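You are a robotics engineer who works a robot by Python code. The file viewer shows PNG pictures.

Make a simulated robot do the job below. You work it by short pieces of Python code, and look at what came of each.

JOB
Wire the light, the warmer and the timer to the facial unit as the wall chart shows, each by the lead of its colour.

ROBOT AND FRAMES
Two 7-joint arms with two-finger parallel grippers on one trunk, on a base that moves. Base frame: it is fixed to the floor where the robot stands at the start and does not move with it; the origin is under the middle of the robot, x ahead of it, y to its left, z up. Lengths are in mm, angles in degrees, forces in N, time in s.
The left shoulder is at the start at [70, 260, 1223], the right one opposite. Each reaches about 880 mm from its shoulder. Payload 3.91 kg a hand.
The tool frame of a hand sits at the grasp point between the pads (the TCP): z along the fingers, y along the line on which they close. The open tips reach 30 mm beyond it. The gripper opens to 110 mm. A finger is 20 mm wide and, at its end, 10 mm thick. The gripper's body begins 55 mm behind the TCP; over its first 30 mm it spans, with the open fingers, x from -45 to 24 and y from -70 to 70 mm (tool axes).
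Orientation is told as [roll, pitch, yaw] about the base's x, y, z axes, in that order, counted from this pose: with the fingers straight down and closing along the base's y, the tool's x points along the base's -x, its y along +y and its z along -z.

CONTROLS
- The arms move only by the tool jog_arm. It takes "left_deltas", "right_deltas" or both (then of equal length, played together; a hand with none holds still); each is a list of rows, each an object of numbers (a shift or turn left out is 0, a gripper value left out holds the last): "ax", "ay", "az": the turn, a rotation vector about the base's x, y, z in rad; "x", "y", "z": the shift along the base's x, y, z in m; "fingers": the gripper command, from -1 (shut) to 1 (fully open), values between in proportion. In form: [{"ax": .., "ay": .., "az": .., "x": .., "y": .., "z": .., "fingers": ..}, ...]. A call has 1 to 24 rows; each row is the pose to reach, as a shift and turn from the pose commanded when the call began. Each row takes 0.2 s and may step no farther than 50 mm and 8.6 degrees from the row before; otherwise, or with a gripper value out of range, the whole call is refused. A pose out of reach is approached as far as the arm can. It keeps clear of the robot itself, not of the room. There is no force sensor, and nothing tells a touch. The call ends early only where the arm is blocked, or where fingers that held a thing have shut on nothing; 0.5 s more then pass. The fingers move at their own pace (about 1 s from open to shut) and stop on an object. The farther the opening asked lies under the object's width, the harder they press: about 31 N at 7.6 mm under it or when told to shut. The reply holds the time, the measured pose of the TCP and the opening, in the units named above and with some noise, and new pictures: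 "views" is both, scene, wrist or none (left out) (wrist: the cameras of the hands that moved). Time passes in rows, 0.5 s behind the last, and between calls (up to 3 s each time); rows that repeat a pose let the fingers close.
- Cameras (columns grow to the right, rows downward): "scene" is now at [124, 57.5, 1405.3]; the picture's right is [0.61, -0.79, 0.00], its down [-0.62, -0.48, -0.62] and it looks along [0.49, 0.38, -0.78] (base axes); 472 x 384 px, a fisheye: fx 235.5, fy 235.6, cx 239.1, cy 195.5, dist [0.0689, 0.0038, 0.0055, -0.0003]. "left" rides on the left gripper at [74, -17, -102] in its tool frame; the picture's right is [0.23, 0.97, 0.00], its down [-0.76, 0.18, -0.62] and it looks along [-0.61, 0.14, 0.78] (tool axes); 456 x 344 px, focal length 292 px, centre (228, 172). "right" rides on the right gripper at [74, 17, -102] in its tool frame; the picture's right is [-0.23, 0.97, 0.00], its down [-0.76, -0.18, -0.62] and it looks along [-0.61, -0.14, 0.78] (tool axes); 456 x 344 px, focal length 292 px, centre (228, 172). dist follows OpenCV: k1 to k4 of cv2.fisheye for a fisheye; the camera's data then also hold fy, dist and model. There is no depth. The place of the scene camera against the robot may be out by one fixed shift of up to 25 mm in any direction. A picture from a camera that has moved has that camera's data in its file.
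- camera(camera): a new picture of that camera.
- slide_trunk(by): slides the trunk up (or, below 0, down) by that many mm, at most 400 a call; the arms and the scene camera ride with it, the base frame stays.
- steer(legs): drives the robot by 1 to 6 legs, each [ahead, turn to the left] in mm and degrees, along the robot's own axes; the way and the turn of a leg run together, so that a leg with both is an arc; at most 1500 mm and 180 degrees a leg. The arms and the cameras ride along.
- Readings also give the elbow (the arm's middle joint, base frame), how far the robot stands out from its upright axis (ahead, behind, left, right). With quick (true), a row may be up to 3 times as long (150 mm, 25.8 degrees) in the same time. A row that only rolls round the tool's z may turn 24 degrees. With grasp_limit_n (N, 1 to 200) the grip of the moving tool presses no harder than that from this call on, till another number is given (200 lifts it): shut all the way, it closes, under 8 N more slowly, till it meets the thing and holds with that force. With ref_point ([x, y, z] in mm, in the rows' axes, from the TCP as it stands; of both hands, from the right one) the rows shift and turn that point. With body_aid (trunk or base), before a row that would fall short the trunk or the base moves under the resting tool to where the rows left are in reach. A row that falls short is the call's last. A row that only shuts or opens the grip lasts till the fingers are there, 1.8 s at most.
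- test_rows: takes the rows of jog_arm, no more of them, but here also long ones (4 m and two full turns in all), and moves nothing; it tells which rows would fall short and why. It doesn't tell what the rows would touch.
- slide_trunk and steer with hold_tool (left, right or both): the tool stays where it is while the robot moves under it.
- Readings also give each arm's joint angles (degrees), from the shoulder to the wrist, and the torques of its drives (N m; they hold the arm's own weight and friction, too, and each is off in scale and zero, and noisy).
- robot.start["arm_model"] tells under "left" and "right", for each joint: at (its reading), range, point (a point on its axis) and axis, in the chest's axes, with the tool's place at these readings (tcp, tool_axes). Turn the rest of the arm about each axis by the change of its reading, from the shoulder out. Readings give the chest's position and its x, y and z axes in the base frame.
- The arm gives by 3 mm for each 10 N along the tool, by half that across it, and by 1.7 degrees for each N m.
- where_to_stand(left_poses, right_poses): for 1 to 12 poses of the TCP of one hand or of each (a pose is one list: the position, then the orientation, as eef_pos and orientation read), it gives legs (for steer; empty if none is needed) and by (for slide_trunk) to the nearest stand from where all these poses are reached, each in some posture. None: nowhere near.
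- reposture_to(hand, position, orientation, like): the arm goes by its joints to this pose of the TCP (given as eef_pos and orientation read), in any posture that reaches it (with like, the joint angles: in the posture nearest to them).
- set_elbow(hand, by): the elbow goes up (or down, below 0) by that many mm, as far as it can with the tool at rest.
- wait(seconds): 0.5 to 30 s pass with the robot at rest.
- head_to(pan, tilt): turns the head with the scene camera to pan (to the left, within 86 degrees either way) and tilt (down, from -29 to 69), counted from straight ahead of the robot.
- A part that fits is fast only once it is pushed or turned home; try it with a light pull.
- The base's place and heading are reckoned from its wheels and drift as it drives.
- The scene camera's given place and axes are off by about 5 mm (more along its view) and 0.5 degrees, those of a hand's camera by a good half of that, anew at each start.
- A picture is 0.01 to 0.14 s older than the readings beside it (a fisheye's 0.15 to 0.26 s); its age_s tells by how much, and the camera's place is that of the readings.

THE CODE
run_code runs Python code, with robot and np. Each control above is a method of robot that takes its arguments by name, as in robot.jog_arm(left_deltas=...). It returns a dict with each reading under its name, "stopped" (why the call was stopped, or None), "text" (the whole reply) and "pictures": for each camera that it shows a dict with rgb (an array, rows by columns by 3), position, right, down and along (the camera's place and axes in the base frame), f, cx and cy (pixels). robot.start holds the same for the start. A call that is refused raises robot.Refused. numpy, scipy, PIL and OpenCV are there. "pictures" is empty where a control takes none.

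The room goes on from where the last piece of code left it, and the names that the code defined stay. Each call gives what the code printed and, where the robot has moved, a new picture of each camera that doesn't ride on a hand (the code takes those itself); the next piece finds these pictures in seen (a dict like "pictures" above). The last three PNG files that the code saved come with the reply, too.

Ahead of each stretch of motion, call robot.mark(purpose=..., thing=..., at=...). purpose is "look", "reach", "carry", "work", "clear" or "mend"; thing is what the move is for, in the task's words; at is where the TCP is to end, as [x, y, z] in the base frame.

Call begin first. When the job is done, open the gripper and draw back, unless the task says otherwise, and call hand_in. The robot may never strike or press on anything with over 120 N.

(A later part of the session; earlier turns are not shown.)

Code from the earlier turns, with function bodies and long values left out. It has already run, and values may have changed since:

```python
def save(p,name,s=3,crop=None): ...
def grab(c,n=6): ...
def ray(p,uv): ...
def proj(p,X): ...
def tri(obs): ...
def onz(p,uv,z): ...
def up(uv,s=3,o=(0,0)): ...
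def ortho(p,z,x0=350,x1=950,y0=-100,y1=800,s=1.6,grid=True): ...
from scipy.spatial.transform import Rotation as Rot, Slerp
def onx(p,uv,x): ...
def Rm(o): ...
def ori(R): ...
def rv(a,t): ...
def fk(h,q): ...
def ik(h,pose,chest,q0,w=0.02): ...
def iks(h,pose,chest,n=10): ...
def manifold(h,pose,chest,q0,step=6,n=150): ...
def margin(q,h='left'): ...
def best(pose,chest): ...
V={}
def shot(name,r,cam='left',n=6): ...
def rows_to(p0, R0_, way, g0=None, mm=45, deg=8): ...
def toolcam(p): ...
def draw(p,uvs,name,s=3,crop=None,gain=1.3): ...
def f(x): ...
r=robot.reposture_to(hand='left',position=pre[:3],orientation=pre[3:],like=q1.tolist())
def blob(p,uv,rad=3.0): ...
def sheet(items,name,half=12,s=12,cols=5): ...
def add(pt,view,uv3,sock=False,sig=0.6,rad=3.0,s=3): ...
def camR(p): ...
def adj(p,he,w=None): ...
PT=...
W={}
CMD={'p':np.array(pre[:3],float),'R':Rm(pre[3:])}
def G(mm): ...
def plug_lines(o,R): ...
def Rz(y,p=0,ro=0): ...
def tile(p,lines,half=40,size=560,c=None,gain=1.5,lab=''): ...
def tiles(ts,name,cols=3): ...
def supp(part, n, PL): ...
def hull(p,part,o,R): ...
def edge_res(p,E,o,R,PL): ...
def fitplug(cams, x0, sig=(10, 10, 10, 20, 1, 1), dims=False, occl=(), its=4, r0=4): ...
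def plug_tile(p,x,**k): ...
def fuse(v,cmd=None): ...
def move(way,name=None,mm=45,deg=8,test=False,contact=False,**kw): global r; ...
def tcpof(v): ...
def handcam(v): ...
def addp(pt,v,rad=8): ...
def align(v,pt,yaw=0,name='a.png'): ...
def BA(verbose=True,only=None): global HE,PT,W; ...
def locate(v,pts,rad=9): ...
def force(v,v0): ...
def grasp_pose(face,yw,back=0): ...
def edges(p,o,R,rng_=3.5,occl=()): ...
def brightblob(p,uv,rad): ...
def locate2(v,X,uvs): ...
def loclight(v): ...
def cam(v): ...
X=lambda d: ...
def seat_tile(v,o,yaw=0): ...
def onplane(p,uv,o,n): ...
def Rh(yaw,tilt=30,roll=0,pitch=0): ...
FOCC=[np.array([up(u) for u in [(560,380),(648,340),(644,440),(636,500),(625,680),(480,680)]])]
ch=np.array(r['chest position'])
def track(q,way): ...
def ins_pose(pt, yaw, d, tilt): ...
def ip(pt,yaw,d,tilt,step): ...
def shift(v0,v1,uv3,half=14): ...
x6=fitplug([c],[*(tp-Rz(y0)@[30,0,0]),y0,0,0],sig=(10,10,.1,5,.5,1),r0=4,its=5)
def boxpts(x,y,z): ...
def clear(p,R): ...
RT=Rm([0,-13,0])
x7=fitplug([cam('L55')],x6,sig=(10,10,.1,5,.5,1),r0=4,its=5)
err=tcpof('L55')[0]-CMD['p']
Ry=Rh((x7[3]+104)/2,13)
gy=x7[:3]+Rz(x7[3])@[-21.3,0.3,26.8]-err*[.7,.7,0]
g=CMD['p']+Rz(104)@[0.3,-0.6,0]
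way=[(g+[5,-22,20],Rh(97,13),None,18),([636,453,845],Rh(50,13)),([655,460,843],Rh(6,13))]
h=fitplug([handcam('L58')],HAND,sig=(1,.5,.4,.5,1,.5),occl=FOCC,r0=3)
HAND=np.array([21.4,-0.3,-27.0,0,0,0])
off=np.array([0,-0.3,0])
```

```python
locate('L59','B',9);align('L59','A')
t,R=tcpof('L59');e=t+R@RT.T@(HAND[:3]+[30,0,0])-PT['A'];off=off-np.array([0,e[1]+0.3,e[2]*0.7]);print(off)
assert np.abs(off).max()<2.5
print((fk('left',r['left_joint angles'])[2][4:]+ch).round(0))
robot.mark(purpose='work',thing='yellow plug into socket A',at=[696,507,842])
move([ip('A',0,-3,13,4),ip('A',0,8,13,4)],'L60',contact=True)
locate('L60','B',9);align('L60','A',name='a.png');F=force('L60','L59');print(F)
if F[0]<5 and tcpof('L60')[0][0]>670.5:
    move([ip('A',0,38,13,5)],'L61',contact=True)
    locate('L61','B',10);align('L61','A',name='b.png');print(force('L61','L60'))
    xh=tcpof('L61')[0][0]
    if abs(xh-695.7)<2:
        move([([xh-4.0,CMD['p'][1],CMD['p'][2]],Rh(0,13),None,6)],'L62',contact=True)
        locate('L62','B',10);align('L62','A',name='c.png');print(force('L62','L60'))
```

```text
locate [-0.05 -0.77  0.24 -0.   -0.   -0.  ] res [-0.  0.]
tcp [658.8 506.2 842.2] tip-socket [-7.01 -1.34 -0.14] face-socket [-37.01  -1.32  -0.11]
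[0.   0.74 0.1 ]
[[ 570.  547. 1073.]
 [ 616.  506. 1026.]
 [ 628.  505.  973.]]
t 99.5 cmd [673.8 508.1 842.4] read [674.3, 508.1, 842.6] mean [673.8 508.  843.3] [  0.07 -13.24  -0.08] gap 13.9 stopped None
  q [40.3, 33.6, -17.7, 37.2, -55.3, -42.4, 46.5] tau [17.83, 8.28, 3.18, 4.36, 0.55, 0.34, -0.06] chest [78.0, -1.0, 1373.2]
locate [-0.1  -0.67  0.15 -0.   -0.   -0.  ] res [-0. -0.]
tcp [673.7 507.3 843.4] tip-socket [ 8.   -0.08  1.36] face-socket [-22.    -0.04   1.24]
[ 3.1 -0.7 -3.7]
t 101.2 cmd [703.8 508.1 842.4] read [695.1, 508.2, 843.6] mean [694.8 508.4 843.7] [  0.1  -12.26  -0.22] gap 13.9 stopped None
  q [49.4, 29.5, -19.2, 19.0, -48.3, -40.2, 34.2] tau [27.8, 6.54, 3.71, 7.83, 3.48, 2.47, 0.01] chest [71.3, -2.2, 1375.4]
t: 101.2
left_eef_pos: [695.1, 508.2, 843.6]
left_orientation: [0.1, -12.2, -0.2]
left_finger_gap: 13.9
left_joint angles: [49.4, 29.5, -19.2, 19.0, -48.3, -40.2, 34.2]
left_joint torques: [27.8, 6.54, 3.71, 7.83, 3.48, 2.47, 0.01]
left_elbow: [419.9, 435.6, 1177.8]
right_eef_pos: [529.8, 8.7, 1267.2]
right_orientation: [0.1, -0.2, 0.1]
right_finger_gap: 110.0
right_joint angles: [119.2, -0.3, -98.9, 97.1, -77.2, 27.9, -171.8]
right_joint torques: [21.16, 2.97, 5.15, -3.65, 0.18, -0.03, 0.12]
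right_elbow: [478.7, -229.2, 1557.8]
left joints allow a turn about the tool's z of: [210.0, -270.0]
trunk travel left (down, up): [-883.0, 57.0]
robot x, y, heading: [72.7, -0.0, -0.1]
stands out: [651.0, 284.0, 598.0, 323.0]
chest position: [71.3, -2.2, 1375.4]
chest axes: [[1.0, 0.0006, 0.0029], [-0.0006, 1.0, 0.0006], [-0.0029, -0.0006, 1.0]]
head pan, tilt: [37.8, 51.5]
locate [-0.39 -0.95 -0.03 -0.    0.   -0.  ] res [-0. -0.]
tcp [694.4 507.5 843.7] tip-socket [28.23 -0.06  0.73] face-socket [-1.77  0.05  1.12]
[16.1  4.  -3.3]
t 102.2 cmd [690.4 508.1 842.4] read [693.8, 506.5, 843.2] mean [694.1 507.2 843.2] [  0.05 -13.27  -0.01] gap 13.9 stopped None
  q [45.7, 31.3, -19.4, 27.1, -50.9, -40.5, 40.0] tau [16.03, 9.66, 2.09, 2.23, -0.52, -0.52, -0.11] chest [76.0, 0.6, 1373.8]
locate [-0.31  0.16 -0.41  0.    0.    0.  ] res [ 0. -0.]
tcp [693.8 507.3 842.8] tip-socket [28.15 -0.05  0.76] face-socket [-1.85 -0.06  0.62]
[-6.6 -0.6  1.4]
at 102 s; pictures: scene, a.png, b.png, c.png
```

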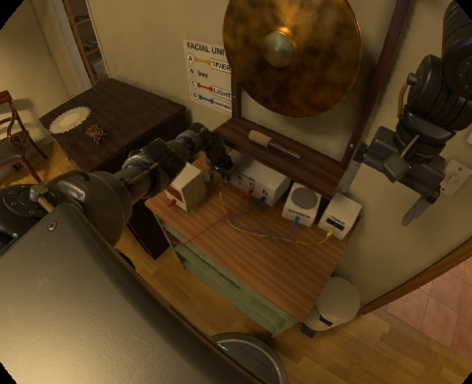

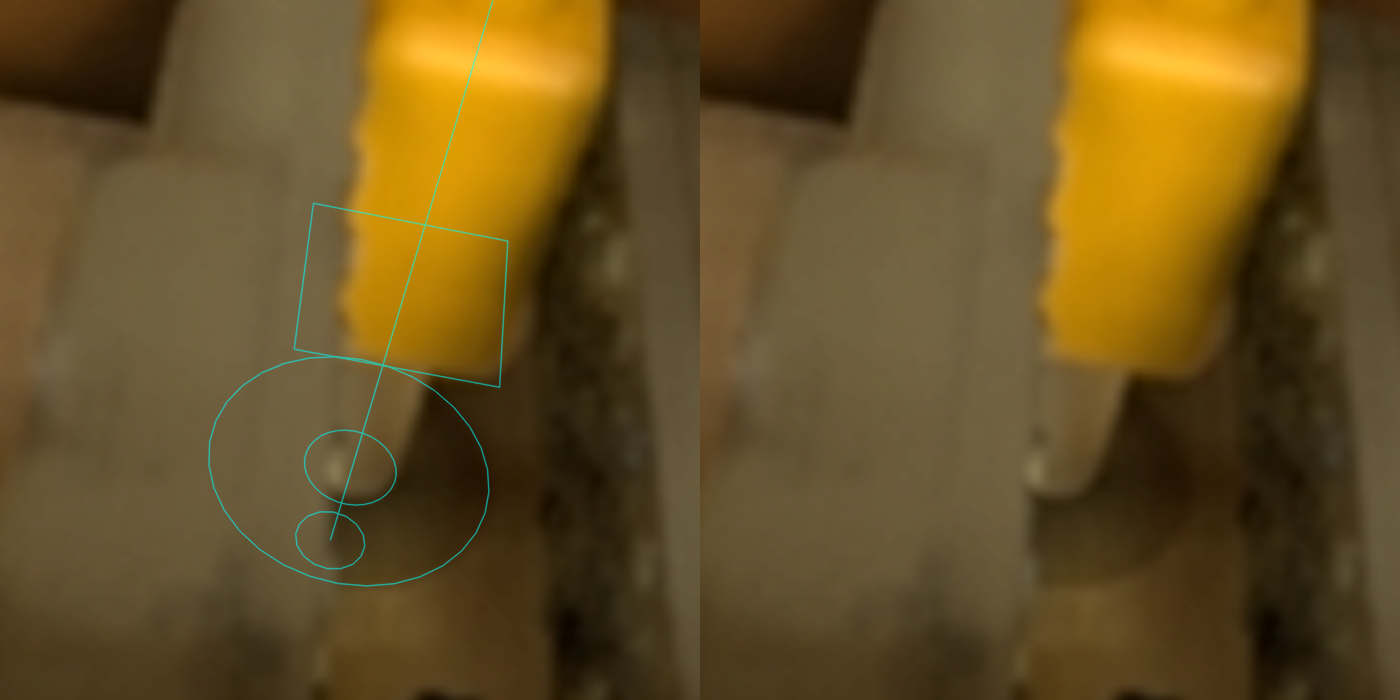

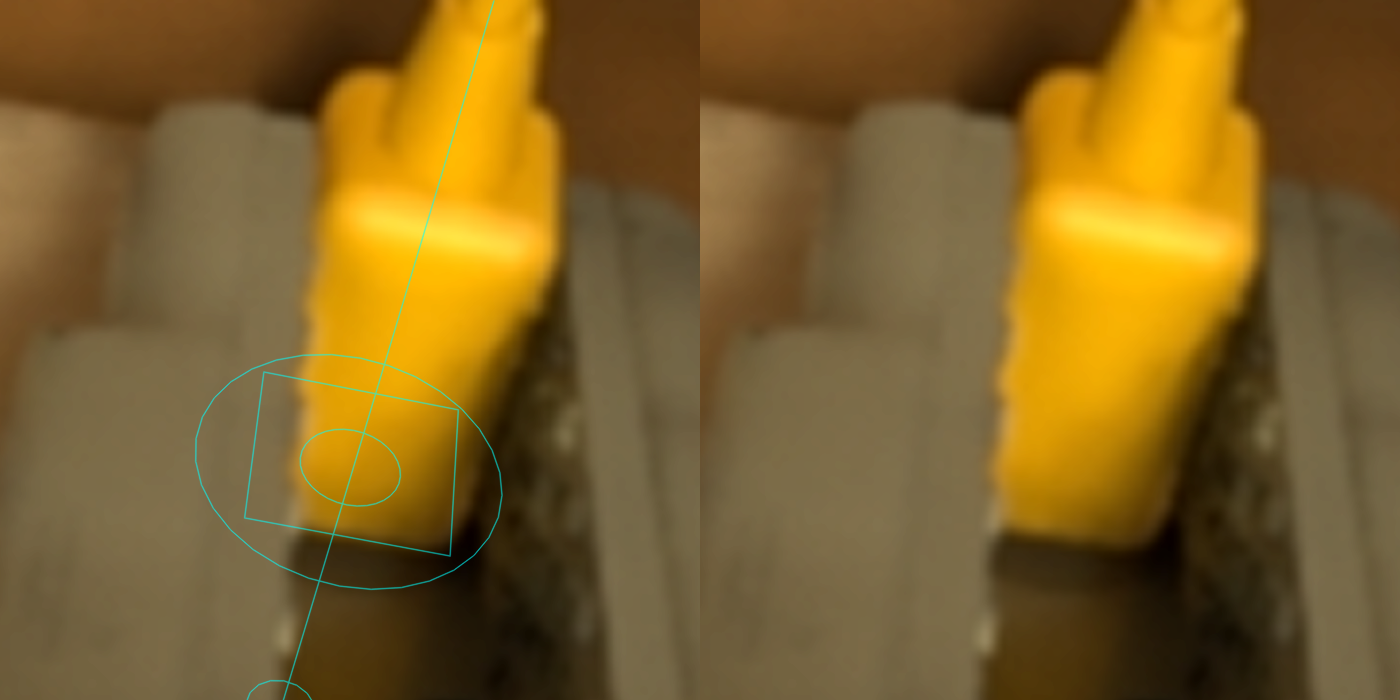

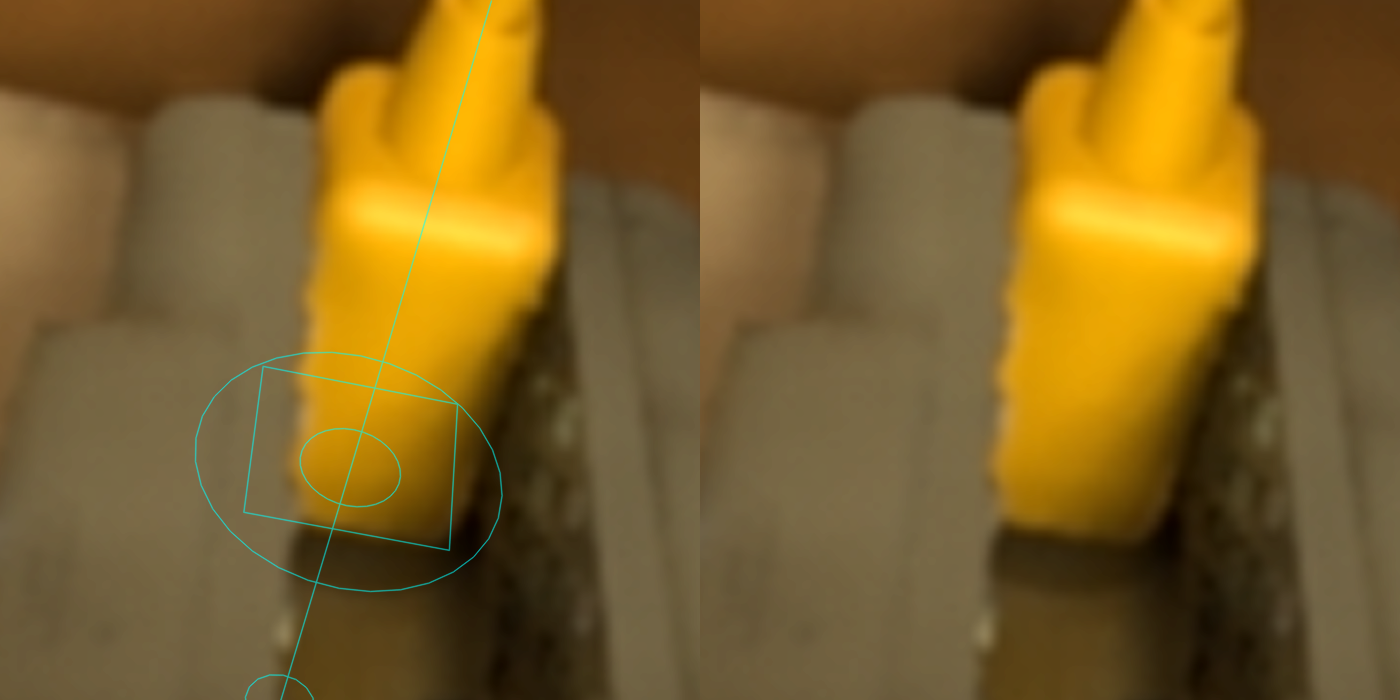

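```python
g=np.array([693.3,507.9,842.7])
robot.mark(purpose='clear',thing='yellow plug in socket A',at=[470,380,1010])
move([(g,Rh(0,13),G(31)),(g,Rh(0,13),G(33)),(g+[-14,-2,32],Rh(0,14),None,18)],'L63');save(V['L63'],'a.png',3)
locate('L63','B',9);xa=fitplug([cam('L63')],[*PT['A'],0,0,0],sig=(5,.3,.1,1,.3,1),r0=3);print('gap',PT['A'][0]-xa[0])
way=[([640,455,935],Rh(0,15),G(45)),([470,380,1010],Rh(0,12),1)]
move(way,test=True)
for row in rows_to(CMD['p'],CMD['R'],way,mm=25):
    p=CMD['p']+1000*np.array([row['x'],row['y'],row['z']]);Rt=Rot.from_rotvec([row['ax'],row['ay'],row['az']]).as_matrix()@CMD['R'];print(p.round(0),clear(p,Rt))
```

```text
t 104.5 cmd [679.3 505.9 874.7] read [679.2, 505.3, 874.4] mean [679.  506.2 873.6] [ -0.05 -14.12  -0.06] gap 32.8 stopped None
  q [41.2, 35.9, -19.1, 43.0, -61.4, -43.1, 54.3] tau [18.47, 9.78, 3.34, 3.81, 0.48, 0.11, -0.01] chest [75.6, 0.4, 1373.7]
locate [ 0.65  0.36  0.52  0.   -0.    0.  ] res [0. 0.]
plug [716.24 507.26 815.28   0.3    0.06  -0.37] n [164] rms 0.73 sd [0.24 0.09 0.1  0.35 0.29 0.7 ] 
gap 0.9593289888797472
7 every row is in reach
[669. 493. 890.] {'light': ('body', 29.8), 'unit': ('fing', 30.4), 'shelf': ('body', 24.2)}
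[660. 480. 905.] {'light': ('body', 31.5), 'unit': ('fing', 40.2), 'shelf': ('body', 30.7)}
[650. 468. 920.] {'light': ('body', 42.0), 'unit': ('fing', 50.1), 'shelf': ('body', 40.7)}
[640. 455. 935.] {'light': ('fing', 56.5), 'unit': ('fing', 62.7), 'shelf': ('body', 50.8)}
[621. 447. 943.] {'light': ('fing', 59.3), 'unit': ('fing', 83.4), 'shelf': ('body', 69.3)}
[602. 438. 952.] {'light': ('fing', 66.7), 'unit': ('fing', 104.1), 'shelf': ('body', 88.4)}
[583. 430. 960.] {'light': ('fing', 75.0), 'unit': ('fing', 124.8), 'shelf': ('body', 107.9)}
[564. 422. 968.] {'light': ('fing', 84.0), 'unit': ('fing', 145.6), 'shelf': ('body', 127.6)}
[546. 413. 977.] {'light': ('fing', 93.6), 'unit': ('fing', 166.3), 'shelf': ('body', 147.4)}
[527. 405. 985.] {'light': ('fing', 103.7), 'unit': ('fing', 187.0), 'shelf': ('body', 167.4)}
[508. 397. 993.] {'light': ('fing', 114.1), 'unit': ('fing', 207.8), 'shelf': ('body', 187.4)}
[ 489.  388. 1002.] {'light': ('fing', 125.0), 'unit': ('fing', 228.5), 'shelf': ('body', 207.5)}
[ 470.  380. 1010.] {'light': ('fing', 137.4), 'unit': ('fing', 249.3), 'shelf': ('body', 227.6)}
at 105 s; pictures: scene, a.png
```

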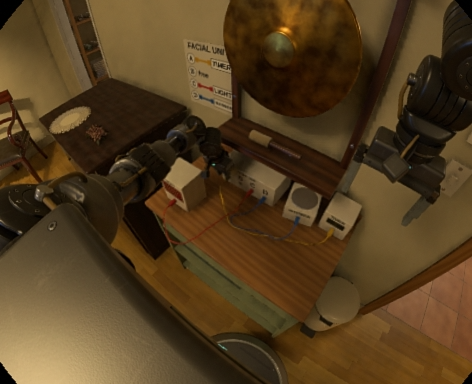

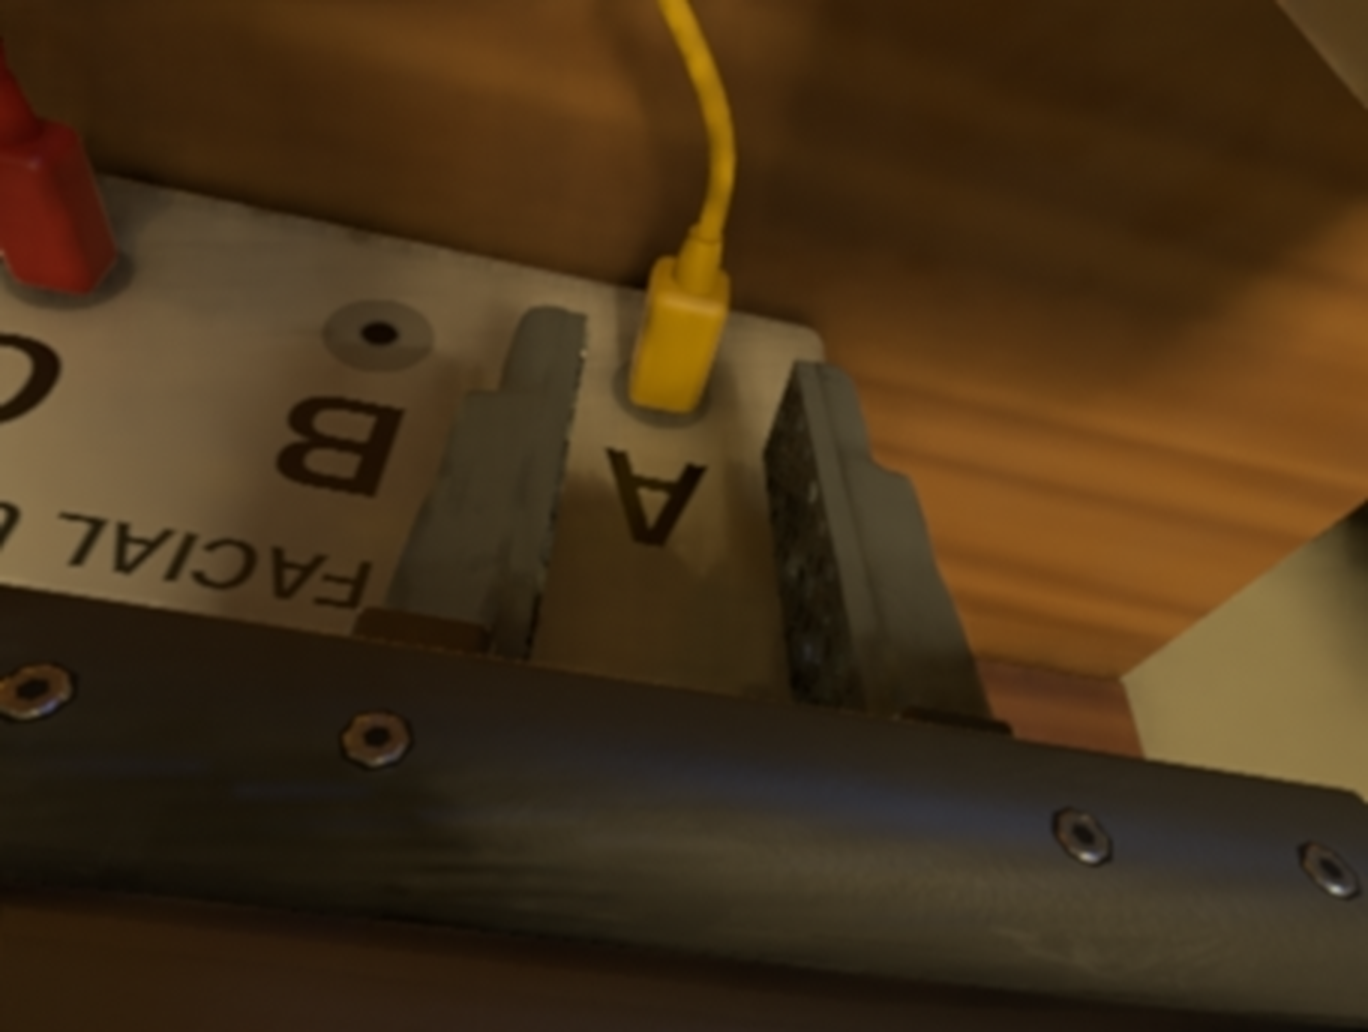

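```python
move(way,'L64',mm=35)
shot('S64',r,'scene');shot('R64',r,'right')
save(V['L64'],'a.png',3);save(V['R64'],'b.png',3);save(V['S64'],'c.png',5,(120,30,390,290))
for k,yw in [('timer',0),('warmer',13.2)]:
    x=fitplug([cam('R64')],[*PT[k],yw,0,0],sig=(5,2,.1,1,.3,1),r0=3);print(k,PT[k]-x[:3])
```

```text
t 106.8 cmd [ 470.  380. 1010.] read [470.4, 379.0, 1010.8] mean [ 470.   379.8 1010.2] [ -0.03 -12.11   0.12] gap 110.1 stopped None
  q [56.6, 64.3, -70.1, 128.4, -83.9, -28.1, 149.4] tau [12.77, 7.21, 6.05, 0.73, 0.36, -0.16, -0.13] chest [75.8, -1.0, 1373.8]
plug [749.54  44.92 815.43  -0.31   0.    -0.1 ] n [61] rms 0.72 sd [1.7  0.44 0.1  0.84 0.3  0.98] 
timer [-2.05 -0.13 -0.  ]
plug [714.01 175.77 815.28  13.15   0.    -0.01] n [71] rms 0.49 sd [0.64 0.38 0.1  0.74 0.3  0.96] 
warmer [ 0.82 -0.09  0.  ]
at 107 s; pictures: scene, a.png, b.png, c.png
```

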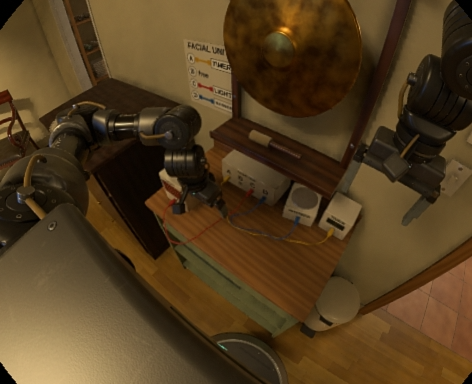

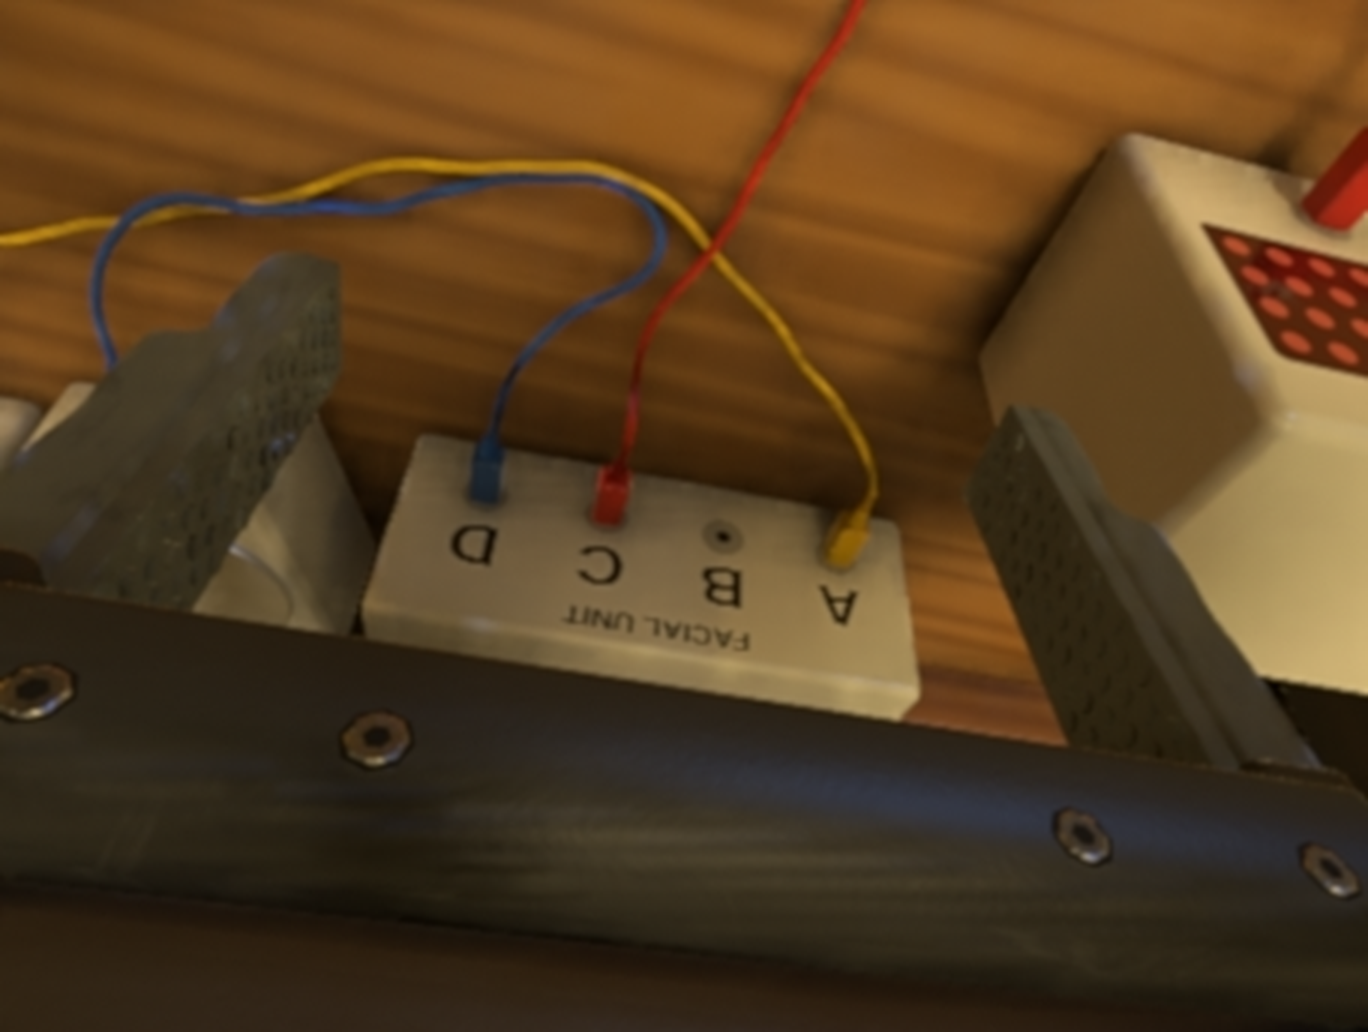

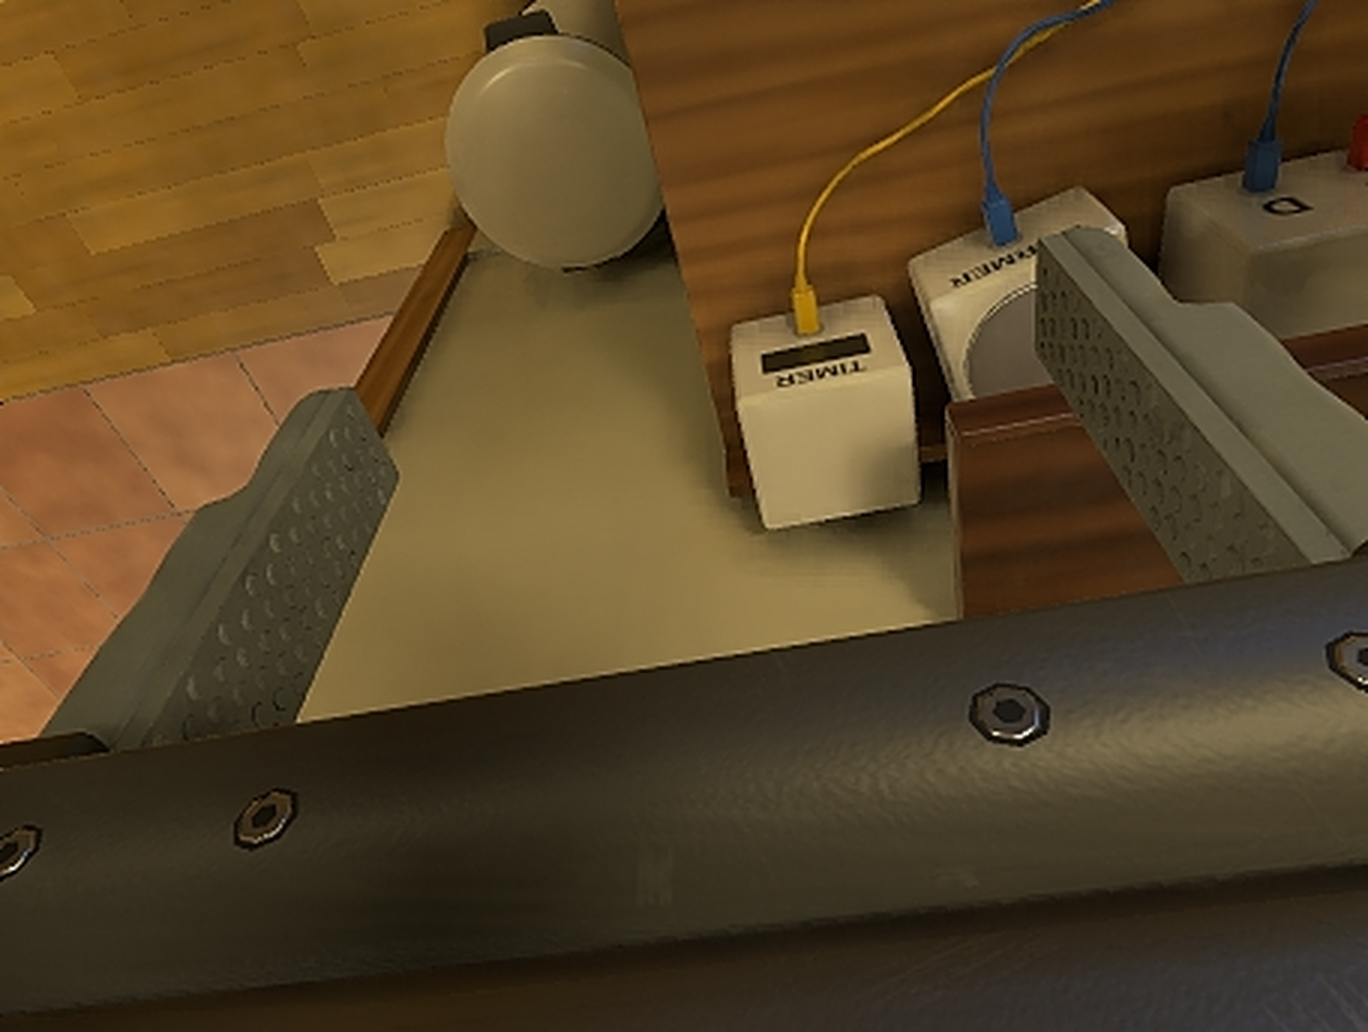

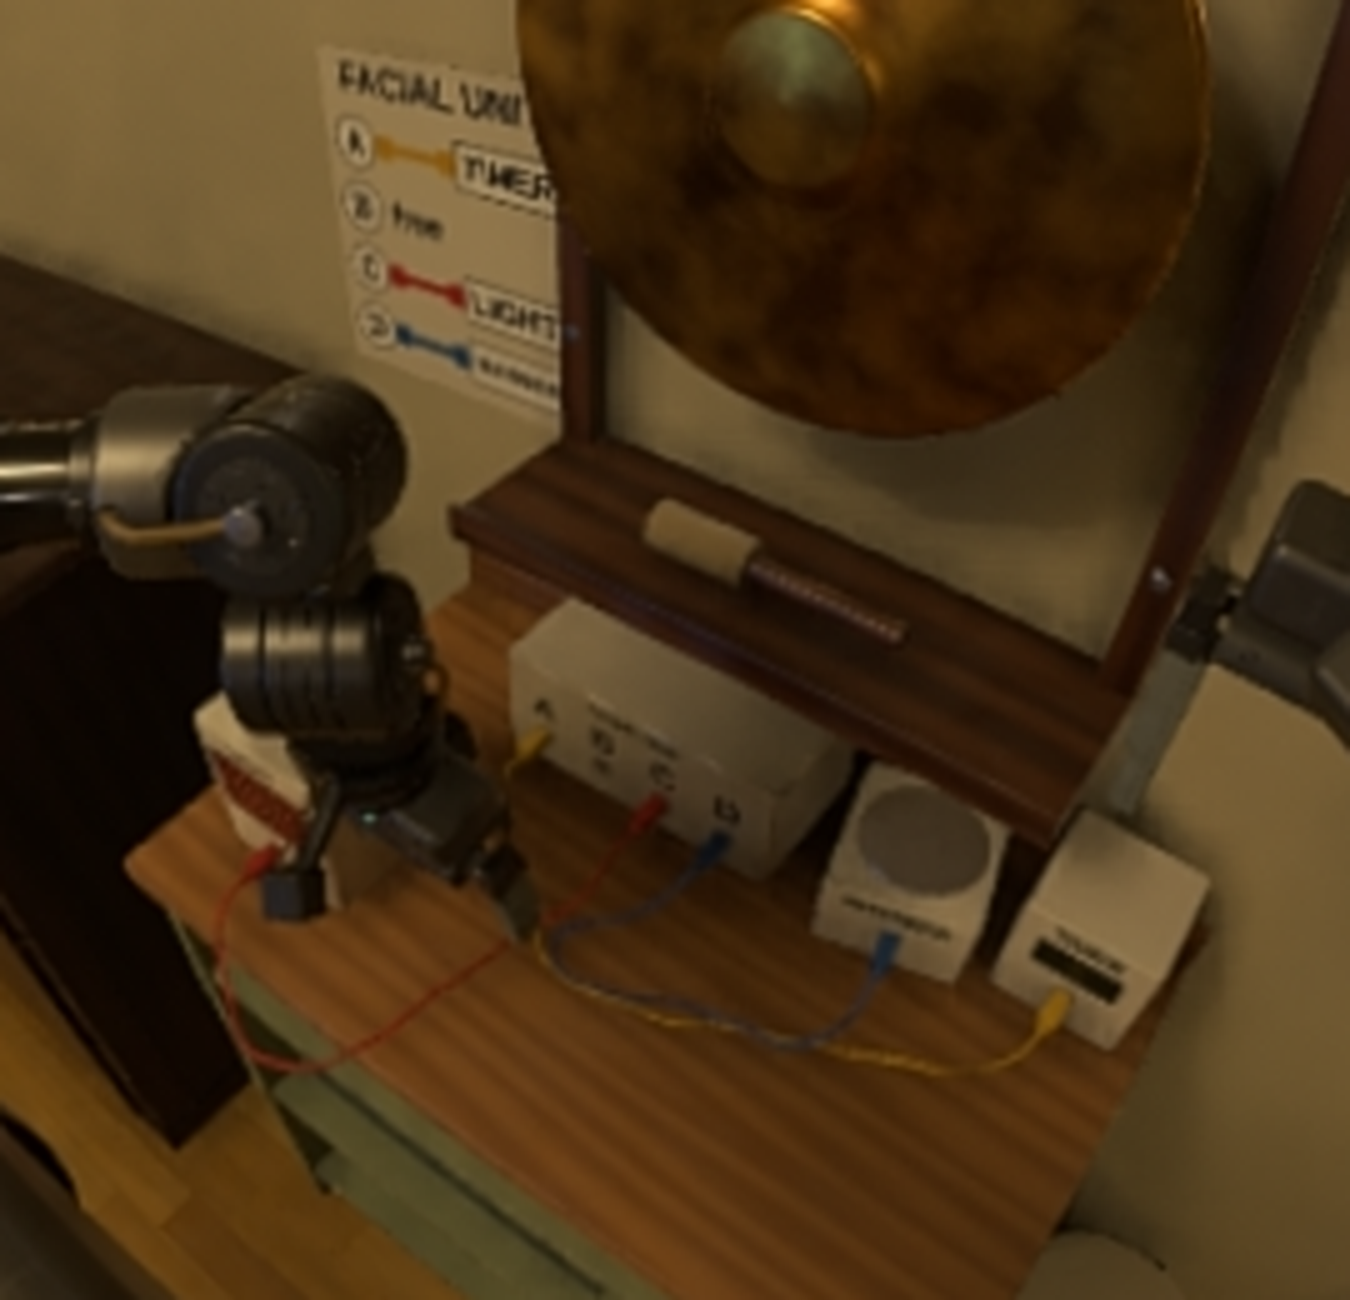

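Request:
hand_in()

```text
Handed in.
```

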